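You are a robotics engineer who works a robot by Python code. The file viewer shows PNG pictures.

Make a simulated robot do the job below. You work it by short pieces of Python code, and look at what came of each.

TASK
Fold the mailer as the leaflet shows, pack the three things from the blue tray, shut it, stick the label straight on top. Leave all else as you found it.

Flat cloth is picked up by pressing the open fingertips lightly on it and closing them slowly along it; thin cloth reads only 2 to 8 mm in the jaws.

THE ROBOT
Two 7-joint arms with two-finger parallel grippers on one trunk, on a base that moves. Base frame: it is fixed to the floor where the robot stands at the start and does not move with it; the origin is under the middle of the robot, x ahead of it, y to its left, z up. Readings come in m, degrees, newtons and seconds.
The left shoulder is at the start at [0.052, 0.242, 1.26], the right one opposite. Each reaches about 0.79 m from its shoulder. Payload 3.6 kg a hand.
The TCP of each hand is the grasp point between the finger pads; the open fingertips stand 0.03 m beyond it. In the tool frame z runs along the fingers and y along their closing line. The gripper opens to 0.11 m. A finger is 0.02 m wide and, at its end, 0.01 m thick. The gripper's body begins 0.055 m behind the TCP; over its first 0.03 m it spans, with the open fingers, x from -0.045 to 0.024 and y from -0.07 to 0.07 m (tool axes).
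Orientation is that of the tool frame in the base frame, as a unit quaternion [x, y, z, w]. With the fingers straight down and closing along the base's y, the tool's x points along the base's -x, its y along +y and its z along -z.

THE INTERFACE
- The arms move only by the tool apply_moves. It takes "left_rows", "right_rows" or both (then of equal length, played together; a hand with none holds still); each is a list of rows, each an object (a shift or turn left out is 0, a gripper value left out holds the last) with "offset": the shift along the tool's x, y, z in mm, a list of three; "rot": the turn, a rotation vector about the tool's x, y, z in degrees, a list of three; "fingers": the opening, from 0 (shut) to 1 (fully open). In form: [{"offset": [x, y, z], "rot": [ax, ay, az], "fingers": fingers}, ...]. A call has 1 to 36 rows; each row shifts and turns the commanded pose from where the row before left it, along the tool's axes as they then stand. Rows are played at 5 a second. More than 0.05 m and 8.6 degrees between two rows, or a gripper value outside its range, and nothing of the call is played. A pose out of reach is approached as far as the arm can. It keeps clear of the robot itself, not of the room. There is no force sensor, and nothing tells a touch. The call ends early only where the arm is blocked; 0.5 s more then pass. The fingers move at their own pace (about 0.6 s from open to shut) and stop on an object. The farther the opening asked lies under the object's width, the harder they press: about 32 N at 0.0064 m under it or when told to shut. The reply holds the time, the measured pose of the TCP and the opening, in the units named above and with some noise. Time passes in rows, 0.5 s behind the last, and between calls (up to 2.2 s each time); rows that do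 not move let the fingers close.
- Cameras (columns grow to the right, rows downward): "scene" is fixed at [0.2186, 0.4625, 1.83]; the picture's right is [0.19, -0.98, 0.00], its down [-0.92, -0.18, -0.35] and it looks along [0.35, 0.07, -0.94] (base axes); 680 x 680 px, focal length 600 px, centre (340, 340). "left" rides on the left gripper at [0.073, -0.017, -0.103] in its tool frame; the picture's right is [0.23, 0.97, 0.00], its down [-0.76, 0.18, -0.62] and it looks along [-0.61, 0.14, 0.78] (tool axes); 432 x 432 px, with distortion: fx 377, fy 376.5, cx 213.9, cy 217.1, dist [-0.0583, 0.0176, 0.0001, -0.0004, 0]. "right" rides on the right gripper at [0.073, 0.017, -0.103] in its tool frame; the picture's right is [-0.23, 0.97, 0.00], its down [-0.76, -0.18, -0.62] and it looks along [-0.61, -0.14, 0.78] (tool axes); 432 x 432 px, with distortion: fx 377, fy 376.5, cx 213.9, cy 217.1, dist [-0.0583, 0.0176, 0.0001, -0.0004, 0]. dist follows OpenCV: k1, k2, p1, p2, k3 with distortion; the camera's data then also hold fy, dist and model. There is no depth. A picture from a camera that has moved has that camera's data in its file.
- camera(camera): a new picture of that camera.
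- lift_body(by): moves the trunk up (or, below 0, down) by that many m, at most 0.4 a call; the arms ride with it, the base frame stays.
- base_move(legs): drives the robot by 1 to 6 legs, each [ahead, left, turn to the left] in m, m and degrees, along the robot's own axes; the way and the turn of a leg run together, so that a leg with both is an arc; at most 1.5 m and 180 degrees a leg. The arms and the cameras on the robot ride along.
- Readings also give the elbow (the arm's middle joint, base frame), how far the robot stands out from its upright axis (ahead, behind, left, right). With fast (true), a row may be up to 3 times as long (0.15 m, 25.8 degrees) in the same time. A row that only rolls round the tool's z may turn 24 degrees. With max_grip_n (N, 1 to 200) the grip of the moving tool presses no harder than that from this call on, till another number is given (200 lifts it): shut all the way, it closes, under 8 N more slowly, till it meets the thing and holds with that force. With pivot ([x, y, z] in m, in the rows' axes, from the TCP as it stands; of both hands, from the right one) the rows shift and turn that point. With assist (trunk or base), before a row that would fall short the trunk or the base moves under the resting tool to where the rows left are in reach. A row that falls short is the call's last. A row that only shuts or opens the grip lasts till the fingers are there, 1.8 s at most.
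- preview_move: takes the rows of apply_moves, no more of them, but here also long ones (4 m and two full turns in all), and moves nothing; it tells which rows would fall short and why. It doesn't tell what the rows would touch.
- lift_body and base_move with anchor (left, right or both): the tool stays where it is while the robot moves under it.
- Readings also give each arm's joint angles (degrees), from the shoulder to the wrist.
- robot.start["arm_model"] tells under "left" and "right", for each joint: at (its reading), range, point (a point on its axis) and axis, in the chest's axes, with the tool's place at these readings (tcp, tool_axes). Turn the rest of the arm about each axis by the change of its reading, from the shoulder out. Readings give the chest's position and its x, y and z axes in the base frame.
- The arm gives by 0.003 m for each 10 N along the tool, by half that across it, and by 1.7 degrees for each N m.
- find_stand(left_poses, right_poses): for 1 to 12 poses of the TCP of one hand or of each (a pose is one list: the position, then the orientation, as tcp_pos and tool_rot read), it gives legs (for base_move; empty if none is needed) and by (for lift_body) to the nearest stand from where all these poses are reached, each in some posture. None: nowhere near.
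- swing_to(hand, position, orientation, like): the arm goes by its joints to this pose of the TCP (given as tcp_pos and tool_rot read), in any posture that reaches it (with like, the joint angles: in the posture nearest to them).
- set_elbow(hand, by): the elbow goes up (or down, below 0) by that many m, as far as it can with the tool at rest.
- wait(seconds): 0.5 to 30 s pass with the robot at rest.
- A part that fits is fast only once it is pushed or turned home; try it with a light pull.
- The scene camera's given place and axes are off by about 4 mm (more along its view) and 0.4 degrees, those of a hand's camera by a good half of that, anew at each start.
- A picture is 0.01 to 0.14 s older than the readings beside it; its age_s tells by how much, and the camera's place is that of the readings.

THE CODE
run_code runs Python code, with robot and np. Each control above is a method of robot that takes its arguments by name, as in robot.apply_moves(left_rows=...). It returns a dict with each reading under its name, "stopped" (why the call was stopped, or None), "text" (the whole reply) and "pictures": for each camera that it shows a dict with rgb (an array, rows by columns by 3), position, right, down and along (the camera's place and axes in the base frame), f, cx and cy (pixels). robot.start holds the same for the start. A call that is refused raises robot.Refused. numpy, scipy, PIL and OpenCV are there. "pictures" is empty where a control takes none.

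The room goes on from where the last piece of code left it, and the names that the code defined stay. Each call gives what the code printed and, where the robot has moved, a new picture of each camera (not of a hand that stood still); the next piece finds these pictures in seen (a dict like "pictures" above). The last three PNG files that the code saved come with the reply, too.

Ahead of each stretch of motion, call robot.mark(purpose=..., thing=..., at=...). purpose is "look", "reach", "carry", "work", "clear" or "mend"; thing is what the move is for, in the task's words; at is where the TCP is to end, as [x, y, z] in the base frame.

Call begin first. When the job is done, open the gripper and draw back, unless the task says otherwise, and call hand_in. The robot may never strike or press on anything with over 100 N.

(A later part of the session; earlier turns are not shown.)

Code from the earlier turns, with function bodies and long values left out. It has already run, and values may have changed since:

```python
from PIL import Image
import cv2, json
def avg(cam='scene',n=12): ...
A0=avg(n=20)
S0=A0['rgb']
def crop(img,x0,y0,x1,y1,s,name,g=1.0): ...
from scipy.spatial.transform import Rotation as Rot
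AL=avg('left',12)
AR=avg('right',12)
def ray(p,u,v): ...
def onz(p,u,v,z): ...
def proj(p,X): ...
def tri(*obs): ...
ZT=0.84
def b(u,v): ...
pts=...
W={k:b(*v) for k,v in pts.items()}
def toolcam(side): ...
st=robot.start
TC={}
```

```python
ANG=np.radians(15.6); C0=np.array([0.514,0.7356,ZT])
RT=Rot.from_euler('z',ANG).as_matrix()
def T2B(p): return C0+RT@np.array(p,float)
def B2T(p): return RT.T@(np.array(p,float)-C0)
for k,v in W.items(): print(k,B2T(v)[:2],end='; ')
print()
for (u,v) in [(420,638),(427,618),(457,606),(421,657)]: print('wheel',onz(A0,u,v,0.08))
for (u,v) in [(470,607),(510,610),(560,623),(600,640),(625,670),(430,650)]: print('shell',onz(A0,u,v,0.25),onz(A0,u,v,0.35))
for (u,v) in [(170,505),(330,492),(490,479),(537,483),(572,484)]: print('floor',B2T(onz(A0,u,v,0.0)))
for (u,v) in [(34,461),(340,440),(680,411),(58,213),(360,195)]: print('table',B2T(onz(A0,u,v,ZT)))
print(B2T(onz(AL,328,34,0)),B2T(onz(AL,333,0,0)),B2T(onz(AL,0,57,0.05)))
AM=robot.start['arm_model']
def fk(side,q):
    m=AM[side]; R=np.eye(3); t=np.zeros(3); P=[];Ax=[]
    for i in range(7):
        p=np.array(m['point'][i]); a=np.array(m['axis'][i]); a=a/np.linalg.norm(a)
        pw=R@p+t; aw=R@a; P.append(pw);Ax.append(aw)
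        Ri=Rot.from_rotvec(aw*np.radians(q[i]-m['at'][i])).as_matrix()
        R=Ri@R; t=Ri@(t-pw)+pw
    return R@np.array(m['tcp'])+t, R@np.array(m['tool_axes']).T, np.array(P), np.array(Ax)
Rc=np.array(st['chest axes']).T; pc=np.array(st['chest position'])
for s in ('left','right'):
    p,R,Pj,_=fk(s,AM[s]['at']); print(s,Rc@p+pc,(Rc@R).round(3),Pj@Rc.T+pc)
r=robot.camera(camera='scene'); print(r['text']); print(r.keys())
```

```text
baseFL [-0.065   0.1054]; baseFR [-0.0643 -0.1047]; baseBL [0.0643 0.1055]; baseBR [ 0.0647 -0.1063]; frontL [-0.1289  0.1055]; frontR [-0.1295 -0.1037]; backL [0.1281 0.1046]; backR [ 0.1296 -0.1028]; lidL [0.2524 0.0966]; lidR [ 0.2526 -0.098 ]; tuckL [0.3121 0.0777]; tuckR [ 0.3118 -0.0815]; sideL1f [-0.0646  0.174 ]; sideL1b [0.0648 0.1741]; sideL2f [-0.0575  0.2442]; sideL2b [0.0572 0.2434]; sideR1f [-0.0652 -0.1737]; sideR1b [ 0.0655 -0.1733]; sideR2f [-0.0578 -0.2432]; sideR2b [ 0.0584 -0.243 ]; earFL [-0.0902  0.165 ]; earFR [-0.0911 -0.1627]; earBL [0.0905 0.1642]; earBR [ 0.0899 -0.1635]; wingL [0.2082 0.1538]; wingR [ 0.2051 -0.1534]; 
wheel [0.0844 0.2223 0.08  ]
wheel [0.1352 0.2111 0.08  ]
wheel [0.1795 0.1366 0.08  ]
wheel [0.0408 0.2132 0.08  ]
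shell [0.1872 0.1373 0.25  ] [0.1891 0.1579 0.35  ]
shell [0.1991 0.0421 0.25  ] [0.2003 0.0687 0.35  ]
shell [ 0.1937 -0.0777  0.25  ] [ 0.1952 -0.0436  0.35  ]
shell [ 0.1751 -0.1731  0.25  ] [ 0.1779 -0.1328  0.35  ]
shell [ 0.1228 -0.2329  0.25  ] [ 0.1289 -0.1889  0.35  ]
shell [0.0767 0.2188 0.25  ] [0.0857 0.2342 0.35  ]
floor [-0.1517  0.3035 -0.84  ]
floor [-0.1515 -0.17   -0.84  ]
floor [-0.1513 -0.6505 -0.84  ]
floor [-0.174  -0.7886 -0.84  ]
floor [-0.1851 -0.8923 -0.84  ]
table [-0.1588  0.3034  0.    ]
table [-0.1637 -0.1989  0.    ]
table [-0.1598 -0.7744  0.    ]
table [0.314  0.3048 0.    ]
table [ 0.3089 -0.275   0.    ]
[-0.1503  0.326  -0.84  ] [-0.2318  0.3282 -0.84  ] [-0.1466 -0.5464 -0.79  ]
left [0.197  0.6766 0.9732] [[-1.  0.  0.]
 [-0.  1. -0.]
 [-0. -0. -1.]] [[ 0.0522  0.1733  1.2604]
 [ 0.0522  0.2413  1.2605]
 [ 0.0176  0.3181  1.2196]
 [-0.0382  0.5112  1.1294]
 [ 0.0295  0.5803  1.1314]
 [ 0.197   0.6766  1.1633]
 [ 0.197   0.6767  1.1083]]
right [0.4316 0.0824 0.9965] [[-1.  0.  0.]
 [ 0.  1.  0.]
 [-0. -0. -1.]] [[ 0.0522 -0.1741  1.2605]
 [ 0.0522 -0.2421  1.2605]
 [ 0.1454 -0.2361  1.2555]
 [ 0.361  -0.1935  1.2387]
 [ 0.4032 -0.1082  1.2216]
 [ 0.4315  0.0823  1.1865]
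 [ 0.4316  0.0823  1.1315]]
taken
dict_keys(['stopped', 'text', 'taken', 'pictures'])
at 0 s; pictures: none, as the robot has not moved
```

```python
from scipy.optimize import least_squares
from scipy.spatial.transform import Slerp
def Rax(a,d): return Rot.from_euler(a,d,degrees=True).as_matrix()
RD=np.array([[-1,0,0],[0,1,0],[0,0,-1.]])   # fingers down, camera towards -u, in the table frame
def ori(yaw=0,pitch=0,roll=0):
    # yaw about vertical; pitch>0: fingers point away from the camera side; roll about the hand's own x (about u at yaw 0; >0 fingers point to +v)
    return Rax('z',yaw)@Rax('y',-pitch)@Rax('x',roll)@RD
def chest_at(u,v,hd,dz=0):
    p=T2B([u,v,0]); p[2]=0; Rz=Rax('z',hd+np.degrees(ANG))
    return p+Rz@np.array([0.0345,0.006,1.262+dz]), Rz@Rax('y',5.1)
def swivel(side,P,Rc):
    S,E,Wr=P[1]@Rc.T,P[3]@Rc.T,P[5]@Rc.T; n=(Wr-S)/np.linalg.norm(Wr-S); e=(E-S)-n*((E-S)@n)
    dn=np.array([0,0,-1.]);dn-=n*(dn@n);dn/=np.linalg.norm(dn); o=np.cross(n,dn)*(1 if side=='left' else -1)
    return np.degrees(np.arctan2(e@o,e@dn))
def ik(side,pB,RB,chest,q0,sw=None):
    pc,Rc=chest; p=Rc.T@(pB-pc); R=Rc.T@RB; rg=np.array(AM[side]['range'])
    q0=np.clip(q0,rg[:,0]+1e-3,rg[:,1]-1e-3)
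    def f(q):
        t,Rr,P,_=fk(side,q); e=np.r_[(t-p)*1000,Rot.from_matrix(R.T@Rr).as_rotvec()*200]
        return np.r_[e,(q-q0)*0.003,0 if sw is None else 0.05*(swivel(side,P,Rc)-sw)]
    s=least_squares(f,q0,bounds=(rg[:,0],rg[:,1]),max_nfev=60); t,Rr,P,_=fk(side,s.x)
    return s.x,np.linalg.norm(s.fun[:6]),P@Rc.T+pc,swivel(side,P,Rc)
for s in ('left','right'): print(s,swivel(s,fk(s,AM[s]['at'])[2],Rc))
ch=chest_at(-0.44,-0.22,20)
def test(side,lst,ch,q=None,sw=45):
    q=np.array(AM[side]['at']) if q is None else q
    for nm,p,R in lst:
        q,e,P,s=ik(side,T2B(p),RT@R,ch,q,sw); print(side,nm,q.round(0),'err %.1f sw %.0f'%(e,s),'elbow',B2T(P[3]).round(3),'d %.3f'%np.linalg.norm(P[5]-P[1]))
    return q
test('left',[('ride',[-0.1,0.1,0.14],ori(0,25)),('pin0',[-0.02,0.04,0.03],ori(0,25)),('pin',[-0.09,0.03,0.03],ori(0,25)),('front h',[-0.18,0.03,0.0],ori(0,90)),('front up',[-0.135,0.03,0.06],ori(0,0)),('front over',[-0.11,0.03,0.06],ori(0,-25)),('Lhook',[-0.07,0.175,0.03],ori(0,0))],ch)
test('right',[('ride',[-0.05,-0.12,0.15],ori(45,0)),('hook',[0.13,-0.12,0.03],ori(90,0)),('up',[0.0,-0.12,0.19],ori(90,0)),('ear',[0.0,-0.16,0.05],ori(90,40)),('Rhook',[-0.07,-0.205,0.03],ori(0,0)),('tray',[-0.05,-0.45,0.03],ori(0,0))],ch)
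```

```text
left 64.61553212821433
right 96.07825106211821
left ride [  29.   35.  -34.  127.   77. -121.   72.] err 0.0 sw 45 elbow [-0.407  0.23   0.188] d 0.320
left pin0 [ 36.  23. -53. 100.  53. -95.  62.] err 0.0 sw 45 elbow [-0.351  0.182  0.175] d 0.433
left pin [ 27.  29. -53. 115.  51. -99.  69.] err 0.0 sw 45 elbow [-0.403  0.198  0.165] d 0.374
left front h [ -4.  38. -59.  99. -93. -55. 144.] err 0.0 sw 46 elbow [-0.558  0.182  0.159] d 0.433
left front up [  36.   26.  -52.  113.   95. -139.   94.] err 0.0 sw 45 elbow [-0.361  0.197  0.18 ] d 0.379
left front over [  50.   17.  -59.   85.  135. -164.  112.] err 0.0 sw 50 elbow [-0.283  0.17   0.214] d 0.482
left Lhook [  38.   28.  -37.   88.   84. -124.   54.] err 0.0 sw 45 elbow [-0.356  0.213  0.194] d 0.473
right ride [  67.   19.  -73.  106. -161.  130. -172.] err 0.0 sw 65 elbow [-0.027 -0.403  0.284] d 0.406
right hook [ 102.    5. -147.   79. -101.   35. -172.] err 68.0 sw 143 elbow [-0.01  -0.327  0.431] d 0.499
right up [ 127.    8. -137.  109.  -90.   49. -172.] err 39.0 sw 140 elbow [-0.041 -0.35   0.567] d 0.394
right ear [  87.   41. -124.  106. -124.   17. -172.] err 0.2 sw 113 elbow [-0.012 -0.513  0.37 ] d 0.407
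right Rhook [  51.   34.  -78.  113. -164.  110. -121.] err 0.0 sw 68 elbow [-0.066 -0.494  0.234] d 0.380
right tray [  -9.   59.  -12.  125. -164.  106. -158.] err 0.0 sw 74 elbow [-0.23  -0.675  0.251] d 0.328
at 0 s; pictures: none, as the robot has not moved
```

```python
rng=np.random.default_rng(0)
def allik(side,p,R,ch,sw=60,n=14):
    out=[]
    for i in range(n):
        sg=1 if side=='left' else 1
        q0=np.r_[40,30,-50,100,rng.uniform(-150,150),rng.uniform(-150,150),rng.uniform(-150,150)]
        q,e,P,s=ik(side,T2B(p),RT@R,ch,q0,sw)
        if e<0.5 and not any(np.abs(q-o[0]).max()<15 for o in out): out.append((q,s,B2T(P[3])))
    return out
for nm,p,R in [('hook90',[0.13,-0.12,0.03],ori(90,0)),('hook-90',[0.13,-0.12,0.03],ori(-90,0)),('up90',[0.0,-0.12,0.19],ori(90,0)),('up-90',[0.0,-0.12,0.19],ori(-90,0)),('ear90',[0.0,-0.16,0.05],ori(90,40)),('ear-90',[0.0,-0.16,0.05],ori(-90,-40)),('Rhook',[-0.07,-0.205,0.03],ori(0,0)),('tray',[-0.05,-0.45,0.03],ori(0,0))]:
    for q,s,E in allik('right',p,R,ch): print(nm,q.round(0),round(s),E.round(2))
```

```text
hook90 [  64.    8.  -66.   49.   86. -101.   -2.] 60 [-0.05 -0.34  0.27]
hook90 [  64.    8.  -66.   49. -156.  100.  116.] 60 [-0.05 -0.34  0.27]
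hook90 [ 70.  10. -81.  49.  96. -93.  -2.] 76 [-0.03 -0.35  0.29]
hook90 [ 53.  -2. -31.  49. 164. 114.  97.] 23 [-0.08 -0.31  0.23]
hook-90 [  53.   -2.  -31.   49.   59. -114.  172.] 23 [-0.08 -0.31  0.23]
hook-90 [  64.    8.  -66.   50. -156.  100.  -64.] 60 [-0.04 -0.35  0.27]
up90 [  70.   19.  -66.   99. -164.  137.  130.] 63 [-0.02 -0.4   0.3 ]
up90 [  68.   18.  -64.   99.  121. -141.   56.] 60 [-0.02 -0.4   0.29]
up90 [ 61.  14. -54.  99. 164. 163. 103.] 48 [-0.04 -0.38  0.26]
up-90 [  68.   18.  -64.   99.  121. -141. -124.] 60 [-0.02 -0.4   0.3 ]
up-90 [  70.   19.  -66.   99. -164.  137.  -50.] 63 [-0.02 -0.4   0.3 ]
up-90 [ 61.  14. -54.  99. 164. 163. -77.] 48 [-0.04 -0.38  0.26]
ear90 [ 34.  40. -53. 106.  79. -64.  -7.] 60 [-0.12 -0.55  0.21]
ear90 [ 11. -12.   5. 106. 164. 123.  70.] -15 [-0.27 -0.34  0.12]
ear90 [  34.   40.  -53.  106. -136.   64.  138.] 60 [-0.12 -0.55  0.2 ]
ear90 [  87.   41. -124.  106. -124.   17. -172.] 113 [-0.01 -0.51  0.37]
ear-90 [  79.   44. -113.  106.   72.  -25. -172.] 104 [-0.02 -0.53  0.34]
ear-90 [ 30.  37. -47. 106.  79. -69. 172.] 55 [-0.13 -0.54  0.19]
ear-90 [  11.  -12.    5.  106.  164.  123. -110.] -15 [-0.27 -0.34  0.12]
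ear-90 [  35.   40.  -55.  106. -135.   63.  -41.] 61 [-0.11 -0.55  0.21]
Rhook [  29.   24.  -51.  113.  164.  136. -153.] 40 [-0.14 -0.48  0.16]
Rhook [  51.   34.  -78.  113. -164.  110. -121.] 68 [-0.07 -0.49  0.23]
Rhook [ 16.  10. -33. 113. 129. 156. 172.] 17 [-0.22 -0.43  0.12]
Rhook [  45.   32.  -70.  113.   87. -118.  131.] 60 [-0.09 -0.49  0.21]
tray [  -9.   59.  -12.  125. -164.  106. -158.] 74 [-0.23 -0.67  0.25]
tray [-11.  33.   5. 125. 164. 135. 164.] 43 [-0.29 -0.6   0.16]
tray [ -11.   48.   -3.  125.   84. -119.   88.] 61 [-0.26 -0.65  0.21]
at 0 s; pictures: none, as the robot has not moved
```

```python
ch0=(np.array(st['chest position']),np.array(st['chest axes']).T)
pR=np.array([0.385,-0.09,1.0]); RR=ori(45,0)
q1,e,P,s=ik('right',pR,RR,ch0,np.array([50,20,-60,110,90,-120,50.]),60); print(q1.round(0),e,s,P[3])
q0=np.array(AM['right']['at'])
for a in np.linspace(0,1,11):
    t,R,P,_=fk('right',q0+(q1-q0)*a); t=ch0[1]@t+ch0[0]; print(round(a,1),t.round(3),B2T(t).round(3),(ch0[1]@R)[:,2].round(2),B2T(ch0[1]@P[3]+ch0[0]).round(2))
# where does it land at the stand
def ride(p): 
    return B2T(ch[0]+ch[1]@ch0[1].T@(p-ch0[0]))
print(ride(pR),ride(np.array([0.46,0.19,0.99])))
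print(robot.find_stand(left_poses=[list(T2B([-0.07,0.175,0.03]))+list(Rot.from_matrix(RT@ori()).as_quat())],right_poses=[list(T2B([0.13,-0.12,0.03]))+list(Rot.from_matrix(RT@ori(90)).as_quat())])['text'])
```

```text
[  61.   26.  -65.  115.  119. -141.   87.] 0.0004261800036280556 60.22565650678955 [ 0.301  -0.354   1.1064]
0.0 [0.432 0.082 0.997] [-0.255 -0.607  0.157] [ 0.  0. -1.] [-0.4  -0.85  0.4 ]
0.1 [0.382 0.148 1.017] [-0.286 -0.531  0.177] [-0.24  0.41 -0.88] [-0.4  -0.87  0.38]
0.2 [0.359 0.2   1.076] [-0.294 -0.474  0.236] [-0.34  0.76 -0.56] [-0.41 -0.88  0.37]
0.3 [0.379 0.224 1.146] [-0.268 -0.457  0.306] [-0.21  0.96 -0.19] [-0.41 -0.9   0.35]
0.4 [0.434 0.215 1.19 ] [-0.217 -0.48   0.35 ] [0.1  0.99 0.04] [-0.42 -0.91  0.34]
0.5 [0.495 0.179 1.188] [-0.168 -0.531  0.348] [0.44 0.9  0.02] [-0.43 -0.93  0.32]
0.6 [0.531 0.129 1.143] [-0.147 -0.589  0.303] [ 0.65  0.73 -0.22] [-0.44 -0.94  0.31]
0.7 [0.525 0.074 1.082] [-0.168 -0.641  0.242] [ 0.64  0.54 -0.55] [-0.45 -0.95  0.3 ]
0.8 [0.484 0.017 1.031] [-0.222 -0.684  0.191] [ 0.45  0.35 -0.82] [-0.47 -0.97  0.29]
0.9 [ 0.43  -0.038  1.005] [-0.289 -0.723  0.165] [ 0.2   0.16 -0.97] [-0.48 -0.98  0.28]
1.0 [ 0.385 -0.09   1.   ] [-0.346 -0.76   0.16 ] [-0. -0. -1.] [-0.5  -0.99  0.27]
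[-0.0477 -0.1663  0.1599] [-0.073   0.1224  0.1499]
legs: [[0.15, 0.45, 0.0], [0.0, 0.0, 30.0]]
by: -0.2
at 0 s; pictures: scene
```

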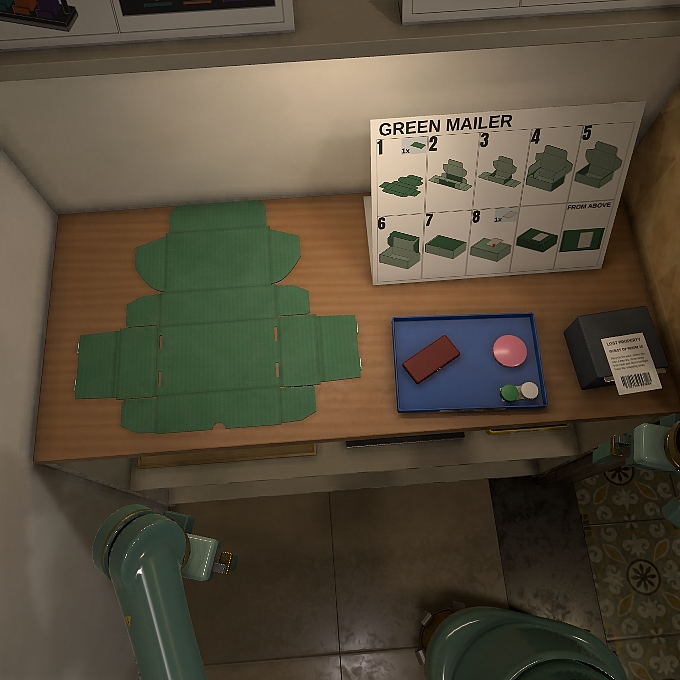

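```python
CMD={}; GR={'left':1.0,'right':1.0}; LAST={'r':robot.start}; LOG=[]
def meas(side,r=None):
    r=r or LAST['r']; return np.array(r[side+'_tcp_pos']),Rot.from_quat(r[side+'_tool_rot']).as_matrix()
def sync(*sides):
    for s in sides or ('left','right'): CMD[s]=meas(s)
def cur(side): p,R=CMD[side]; return B2T(p),RT.T@R
def report(r,sides=('left','right')):
    LAST['r']=r
    print('t',r['clock'],'stopped:',r['stopped'])
    for s in sides:
        p,R=meas(s,r); c,Rc_=CMD[s]
        print(' ',s,'tcp',B2T(p),'err mm',(RT.T@(p-c)*1000).round(1),'deg',np.degrees(RT.T@Rot.from_matrix(R@Rc_.T).as_rotvec()).round(1),'w',r[s+'_width'],'elbow',B2T(r[s+'_elbow']).round(3),'q',np.round(r[s+'_joint angles']).astype(int))
def mkrows(side,poses):
    p,R=CMD[side]; rows=[]
    for ps in poses:
        pn,Rn=T2B(ps[0]),RT@ps[1]
        row={'offset':[float(x) for x in R.T@(pn-p)*1000],'rot':[float(x) for x in np.degrees(Rot.from_matrix(R.T@Rn).as_rotvec())]}
        if len(ps)>2 and ps[2] is not None: row['fingers']=float(np.clip(ps[2],0,1))
        rows.append(row); p,R=pn,Rn
    return rows,(p,R)
def pad(L,n): return list(L)+[L[-1]]*(n-len(L))
def play(left=None,right=None,pre=False,**kw):
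    D={k:v for k,v in (('left',left),('right',right)) if v is not None}; n=max(len(v) for v in D.values()); D={k:pad(v,n) for k,v in D.items()}
    for i in range(0,n,36):
        args={};end={}
        for s,v in D.items(): args[s+'_rows'],end[s]=mkrows(s,v[i:i+36])
        if pre:
            print(robot.preview_move(**args)['text']); return
        r=robot.apply_moves(**args,**kw)
        for s,v in D.items():
            CMD[s]=end[s]
            for ps in v[i:i+36]:
                if len(ps)>2 and ps[2] is not None: GR[s]=ps[2]
        LOG.append((dict(CMD),{k:v for k,v in r.items() if k!='pictures'}))
        report(r)
        if r['stopped']: print(r['text']); break
    return r
from scipy.interpolate import PchipInterpolator
def path(side,wps,step=0.035,ang=7.0,n=None,start=None,ease=True):
    # smooth rows through waypoints (p,R[,fingers]) given in the table frame
    p0,R0=(start[:2] if start else cur(side)); g0=(start[2] if start and len(start)>2 and start[2] is not None else GR[side])
    Ps=[np.array(p0,float)];Rs=[R0];Gs=[g0]
    for w in wps: Ps.append(np.array(w[0],float));Rs.append(w[1]);Gs.append(w[2] if len(w)>2 and w[2] is not None else Gs[-1])
    d=[max(np.linalg.norm(Ps[i+1]-Ps[i])/step,np.degrees(Rot.from_matrix(Rs[i].T@Rs[i+1]).magnitude())/ang,1e-3) for i in range(len(wps))]
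    s=np.r_[0,np.cumsum(d)]; f=PchipInterpolator(s,np.array(Ps)) if len(wps)>1 else (lambda x:Ps[0]+(Ps[1]-Ps[0])*x/s[-1]); sl=Slerp(s,Rot.from_matrix(Rs))
    N=n or max(1,int(np.ceil(s[-1]+(1.5 if ease else 0))))
    while True:
        w=np.ones(N)
        if ease and N>=4: w[0]=w[-1]=0.4; w[1]=w[-2]=0.85
        ts=np.minimum(np.cumsum(w)/w.sum()*s[-1],s[-1]); out=[(np.array(f(t)),sl(t).as_matrix(),float(np.interp(t,s,Gs))) for t in ts]
        ok=True;pp,Rp=Ps[0],Rs[0]
        for p,R,_ in out:
            if np.linalg.norm(p-pp)>0.049 or np.degrees(Rot.from_matrix(Rp.T@R).magnitude())>8.5: ok=False
            pp,Rp=p,R
        if ok: return out
        N+=1
def mark(purpose,thing,p): robot.mark(purpose=purpose,thing=thing,at=[float(x) for x in T2B(p)])
sync()
robot.mark(purpose='reach',thing='mailer',at=pR.tolist())
try:
    r=robot.swing_to(hand='right',position=pR.tolist(),orientation=Rot.from_matrix(RR).as_quat().tolist(),like=q1.tolist())
    CMD['right']=(pR,RR); report(r); print(r['text'])
except robot.Refused as e: print('refused',e)
```

```text
t 4.9 stopped: None
  left tcp [-0.3216  0.0292  0.1329] err mm [ 0.1 -0.  -0.1] deg [0. 0. 0.] w 0.11 elbow [-0.592 -0.067  0.289] q [ -35   55   57   89  106 -123   13]
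  right tcp [-0.3457 -0.7606  0.1587] err mm [ 0.6 -0.1 -1.3] deg [ 0.   0.  -0.1] w 0.1102 elbow [-0.494 -0.997  0.281] q [  65   27  -69  115  117 -134   84]
clock: 4.9
left_tcp_pos: [0.1964, 0.6772, 0.9729]
left_tool_rot: [0.0, 1.0, 0.0, 0.0]
left_width: 0.11
left_joint angles: [-35.2, 55.2, 56.8, 89.0, 106.5, -123.3, 12.9]
left_elbow: [-0.0386, 0.5117, 1.1288]
right_tcp_pos: [0.3856, -0.0899, 0.9987]
right_tool_rot: [-0.382, 0.924, 0.0, 0.0]
right_width: 0.1102
right_joint angles: [64.7, 27.1, -69.1, 114.7, 117.3, -134.2, 84.4]
right_elbow: [0.306, -0.358, 1.1213]
trunk travel left (down, up): [-0.375, 0.388]
robot x, y, heading: [-0.002, -0.0066, -0.1]
stands out: [0.445, 0.272, 0.747, 0.427]
chest position: [0.0325, -0.0004, 1.2618]
chest axes: [[0.996, 0.0, -0.0889], [0.0, 1.0, 0.0], [0.0889, 0.0, 0.996]]
at 5 s; pictures: scene, right
```

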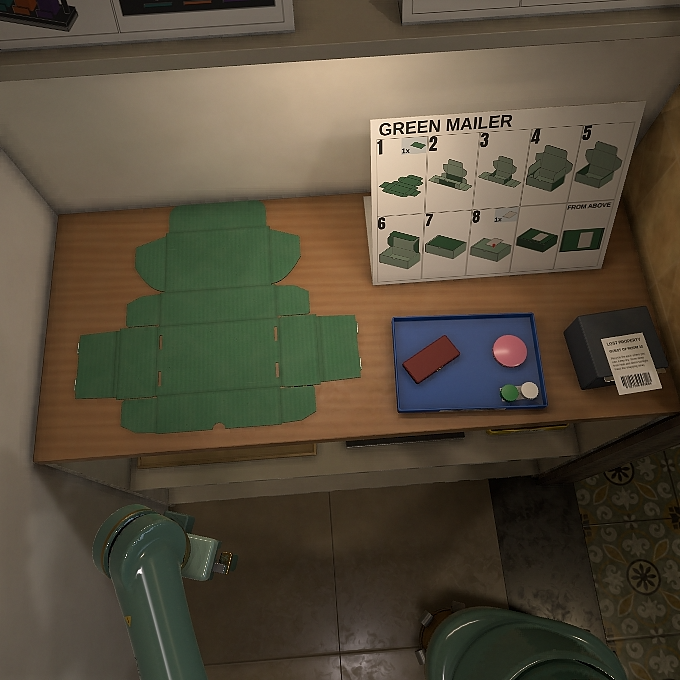

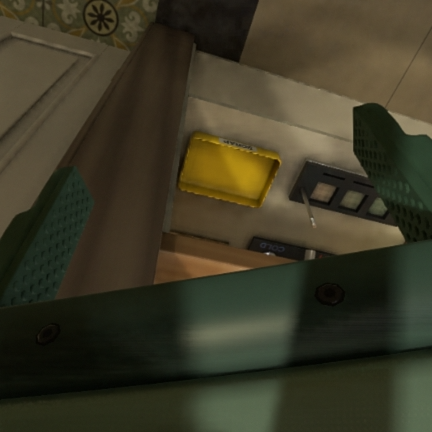

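```python
pL=np.array([0.46,0.14,0.99]); RL=ori(-20,25)
robot.mark(purpose='reach',thing='mailer',at=pL.tolist())
pp=path('left',[(B2T([0.38,0.42,0.99]),RT.T@ori(-10,12)),(B2T(pL),RT.T@RL)],step=0.044)
print(len(pp)); play(left=pp,pre=True)
r=play(left=pp); print(r['stands out'])
```

```text
16
every row is in reach
t 8.6 stopped: None
  left tcp [-0.2129 -0.5587  0.1504] err mm [-0.7  0.4  0.4] deg [ 0.3  0.1 -0. ] w 0.11 elbow [-0.365 -0.262  0.207] q [  41   31  -44  119   78 -121   76]
  right tcp [-0.3454 -0.7612  0.1591] err mm [ 0.9 -0.7 -0.9] deg [-0.1  0.1 -0.1] w 0.1102 elbow [-0.496 -1.     0.284] q [  65   27  -69  115  118 -134   84]
[0.502, 0.272, 0.458, 0.428]
at 9 s; pictures: scene, left
```

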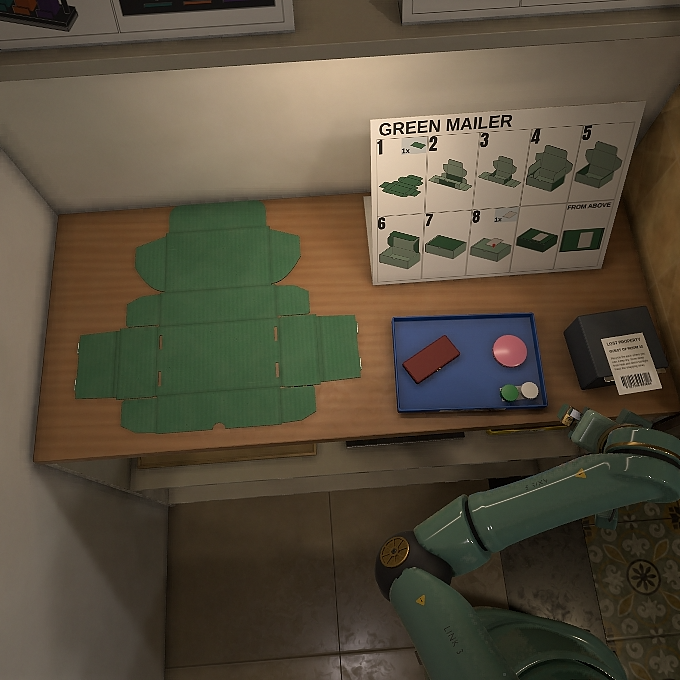

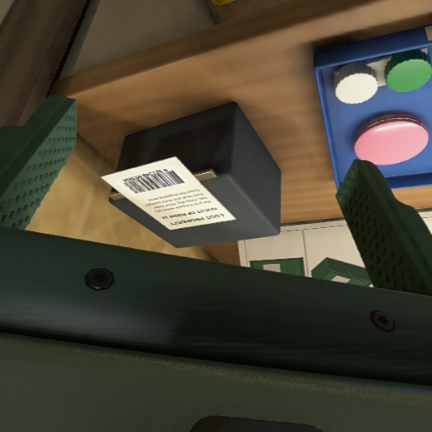

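```python
PL1=avg('left',12); PR1=avg('right',8)
def leg_to(u,v,hd,frac=1.0):
    x,y,h=LAST['r']['robot x, y, heading']; tg=T2B([u,v,0])[:2]; th=np.radians(hd+np.degrees(ANG)-h); hr=np.radians(h)
    d=np.array([[np.cos(hr),np.sin(hr)],[-np.sin(hr),np.cos(hr)]])@(tg-[x,y])
    V=np.eye(2) if abs(th)<1e-6 else np.array([[np.sin(th),-(1-np.cos(th))],[1-np.cos(th),np.sin(th)]])/th
    a=np.linalg.solve(V,d); return [float(a[0]*frac),float(a[1]*frac),float(np.degrees(th)*frac)]
lg=leg_to(-0.42,-0.255,20,0.65); print(lg)
mark('reach','mailer',[-0.03,0.04,0.15])
r=robot.base_move(legs=[lg]); LAST['r']=r; sync(); report(r); x,y,h=r['robot x, y, heading']; print(x,y,h,B2T([x,y,0]),r['stands out'])
```

```text
[0.19055066366086243, 0.20512338547898873, 23.205000000000002]
t 15.0 stopped: stopped in leg 1: the robot was blocked (the scanner: something stands in an arm's way); the commanded pose is now the measured one
  left tcp [-0.094  -0.3278  0.1494] err mm [0. 0. 0.] deg [0. 0. 0.] w 0.11 elbow [-0.319 -0.08   0.205] q [  41   31  -44  119   78 -120   76]
  right tcp [-0.1726 -0.5557  0.1599] err mm [0. 0. 0.] deg [0. 0. 0.] w 0.1102 elbow [-0.252 -0.829  0.285] q [  65   27  -69  115  118 -134   84]
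0.0995 0.1419 14.7 [-0.5589 -0.4604 -0.84  ] [0.502, 0.306, 0.458, 0.428]
at 15 s; pictures: scene, right, left
```

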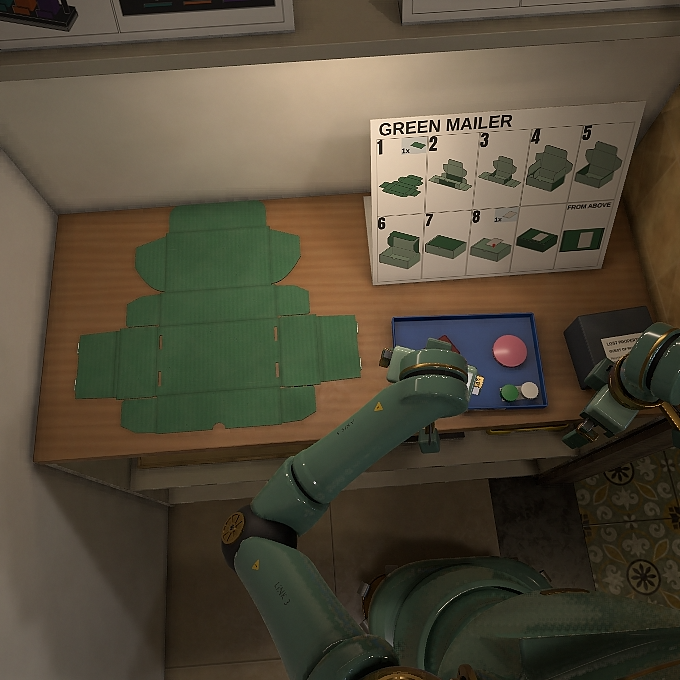

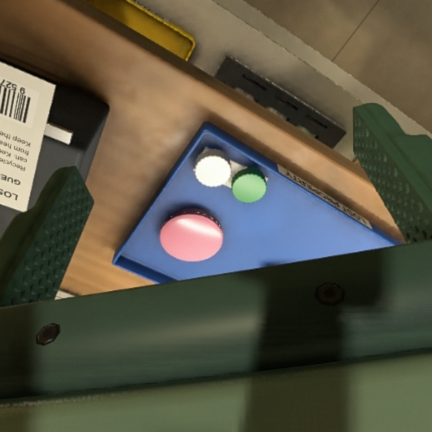

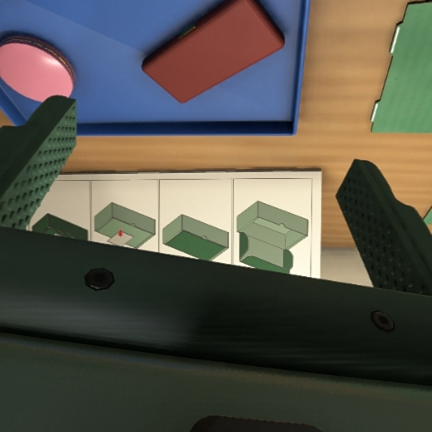

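```python
PL2=avg('left',12); PR2=avg('right',12)
x,y,h=LAST['r']['robot x, y, heading']; hr=np.radians(h)
d=0.13; save=LAST['r']; LAST['r']={'robot x, y, heading':[x-d*np.sin(hr),y+d*np.cos(hr),h]}
lg=leg_to(-0.425,-0.26,20); LAST['r']=save; print(lg)
mark('reach','mailer',[-0.03,0.04,0.15])
r=robot.base_move(legs=[[0,d,0],lg]); LAST['r']=r; sync(); report(r); x,y,h=r['robot x, y, heading']; print(x,y,h,B2T([x,y,0]),r['stands out'])
```

```text
[0.14248439185389047, 0.04779311789163598, 20.900000000000006]
t 18.8 stopped: None
  left tcp [-0.0355  0.0301  0.1501] err mm [0. 0. 0.] deg [0. 0. 0.] w 0.11 elbow [-0.334  0.18   0.204] q [  41   31  -44  119   78 -120   76]
  right tcp [-0.0272 -0.2131  0.1595] err mm [0. 0. 0.] deg [0. 0. 0.] w 0.1102 elbow [-0.005 -0.494  0.285] q [  65   27  -69  115  118 -134   84]
0.1797 0.3741 35.2 [-0.4192 -0.2583 -0.84  ] [0.502, 0.325, 0.458, 0.428]
at 19 s; pictures: scene, right, left
```

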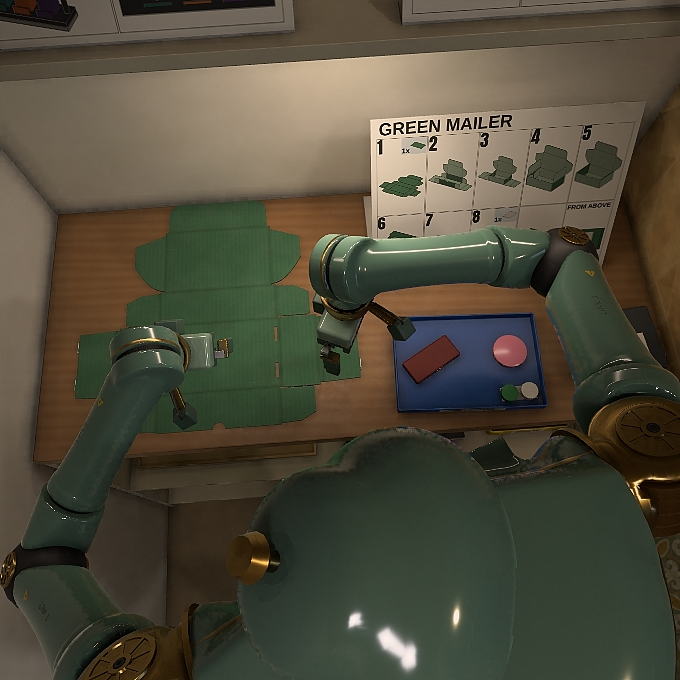

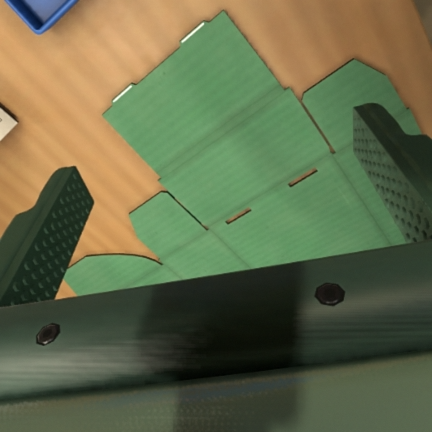

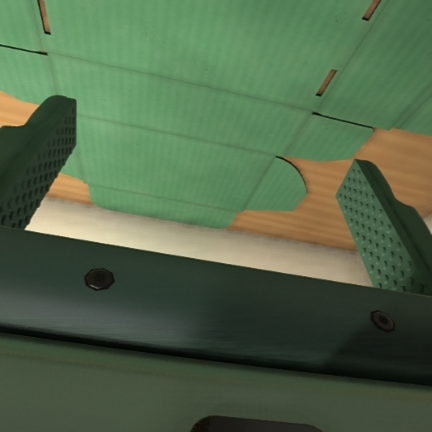

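```python
PL3=avg('left',12); PR3=avg('right',12); PS3=avg('scene',12)
def grid(img,x0,y0,x1,y1,s,name,g=0.8,step=20,pts=None,lines=None):
    a=255*(img[y0:y1,x0:x1].astype(float)/255)**g
    im=cv2.resize(a.astype(np.uint8),None,fx=s,fy=s,interpolation=cv2.INTER_CUBIC)
    for x in range((x0//step+1)*step,x1,step):
        X=int((x-x0)*s); cv2.line(im,(X,0),(X,8),(255,255,0),1); cv2.putText(im,str(x),(X-12,20),0,0.4,(255,255,0),1)
    for y in range((y0//step+1)*step,y1,step):
        Y=int((y-y0)*s); cv2.line(im,(0,Y),(8,Y),(255,255,0),1); cv2.putText(im,str(y),(10,Y+4),0,0.4,(255,255,0),1)
    f=lambda q:(int(round((q[0]-x0)*s*16)),int(round((q[1]-y0)*s*16)))
    if pts is not None:
        for q in pts:
            if abs(q[0])<2000 and abs(q[1])<2000: cv2.circle(im,f(q),40,(255,0,0),1,cv2.LINE_AA,4)
    for L in lines or []:
        for a_,b_ in zip(L[:-1],L[1:]):
            if np.abs([a_,b_]).max()<1500: cv2.line(im,f(a_),f(b_),(255,0,255),1,cv2.LINE_AA,4)
    Image.fromarray(im).save(name)
grid(PR3['rgb'],50,0,432,290,3,'a.png')
grid(PL3['rgb'],0,0,432,250,3,'b.png')
grid(PL2['rgb'],0,0,432,290,3,'c.png')
```

```text
at 19 s; pictures: a.png, b.png, c.png
```

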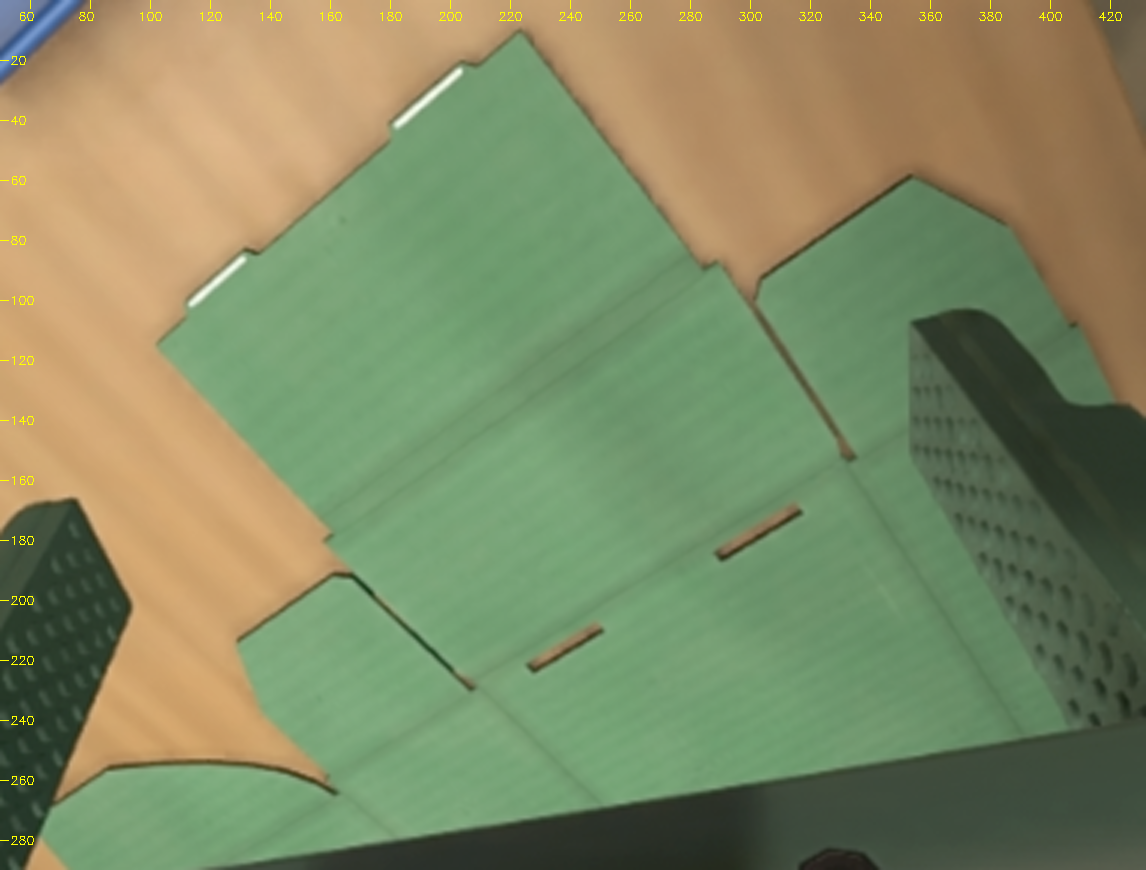

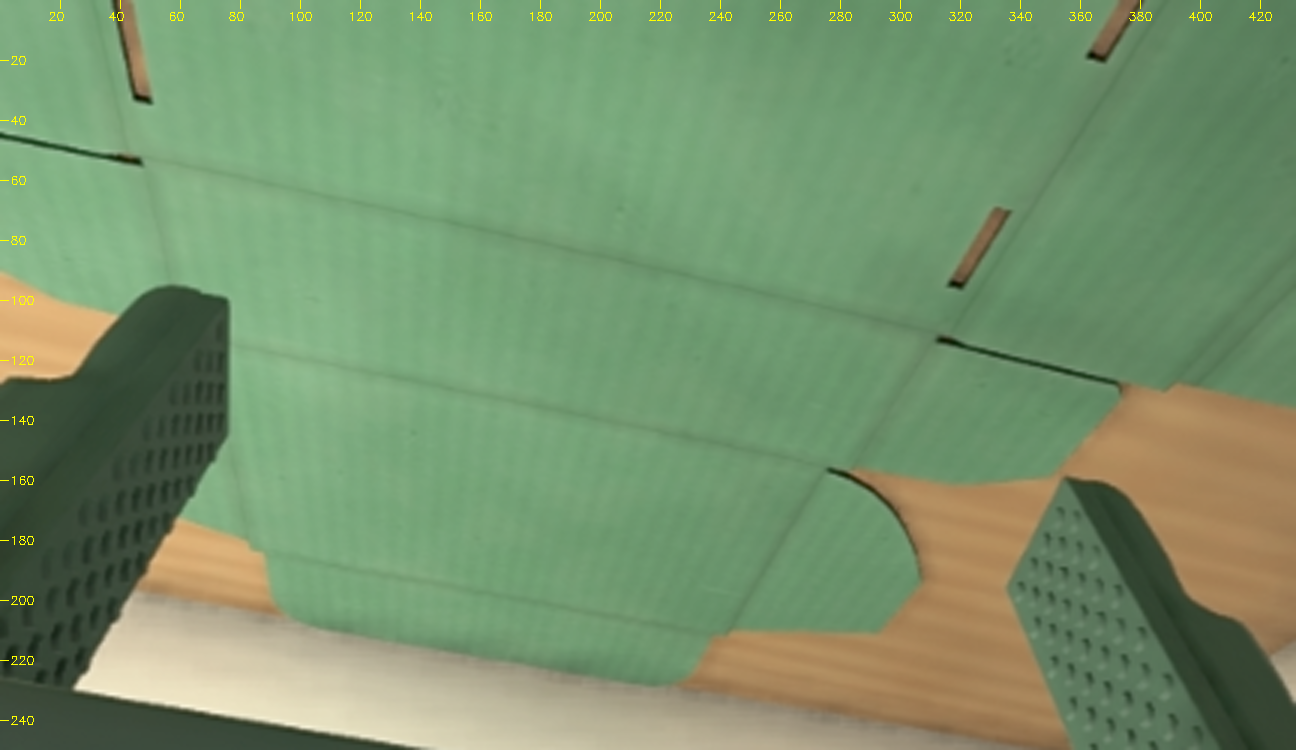

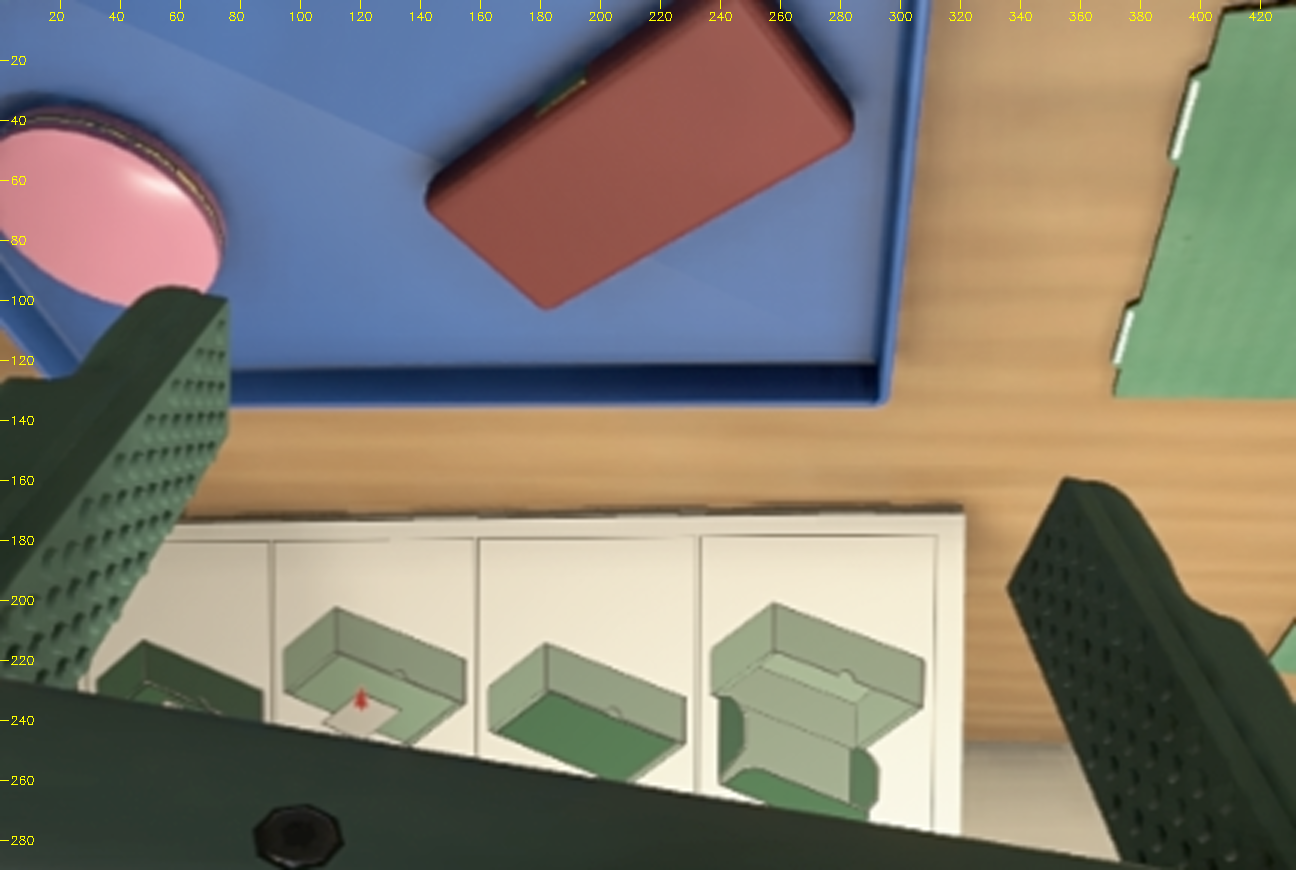

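```python
grid(S0,230,190,380,320,8,'a.png',step=10)
grid(S0,230,300,380,440,8,'b.png',step=10)
grid(S0,70,215,200,440,5,'c.png',step=10)
```

```text
at 19 s; pictures: a.png, b.png, c.png
```

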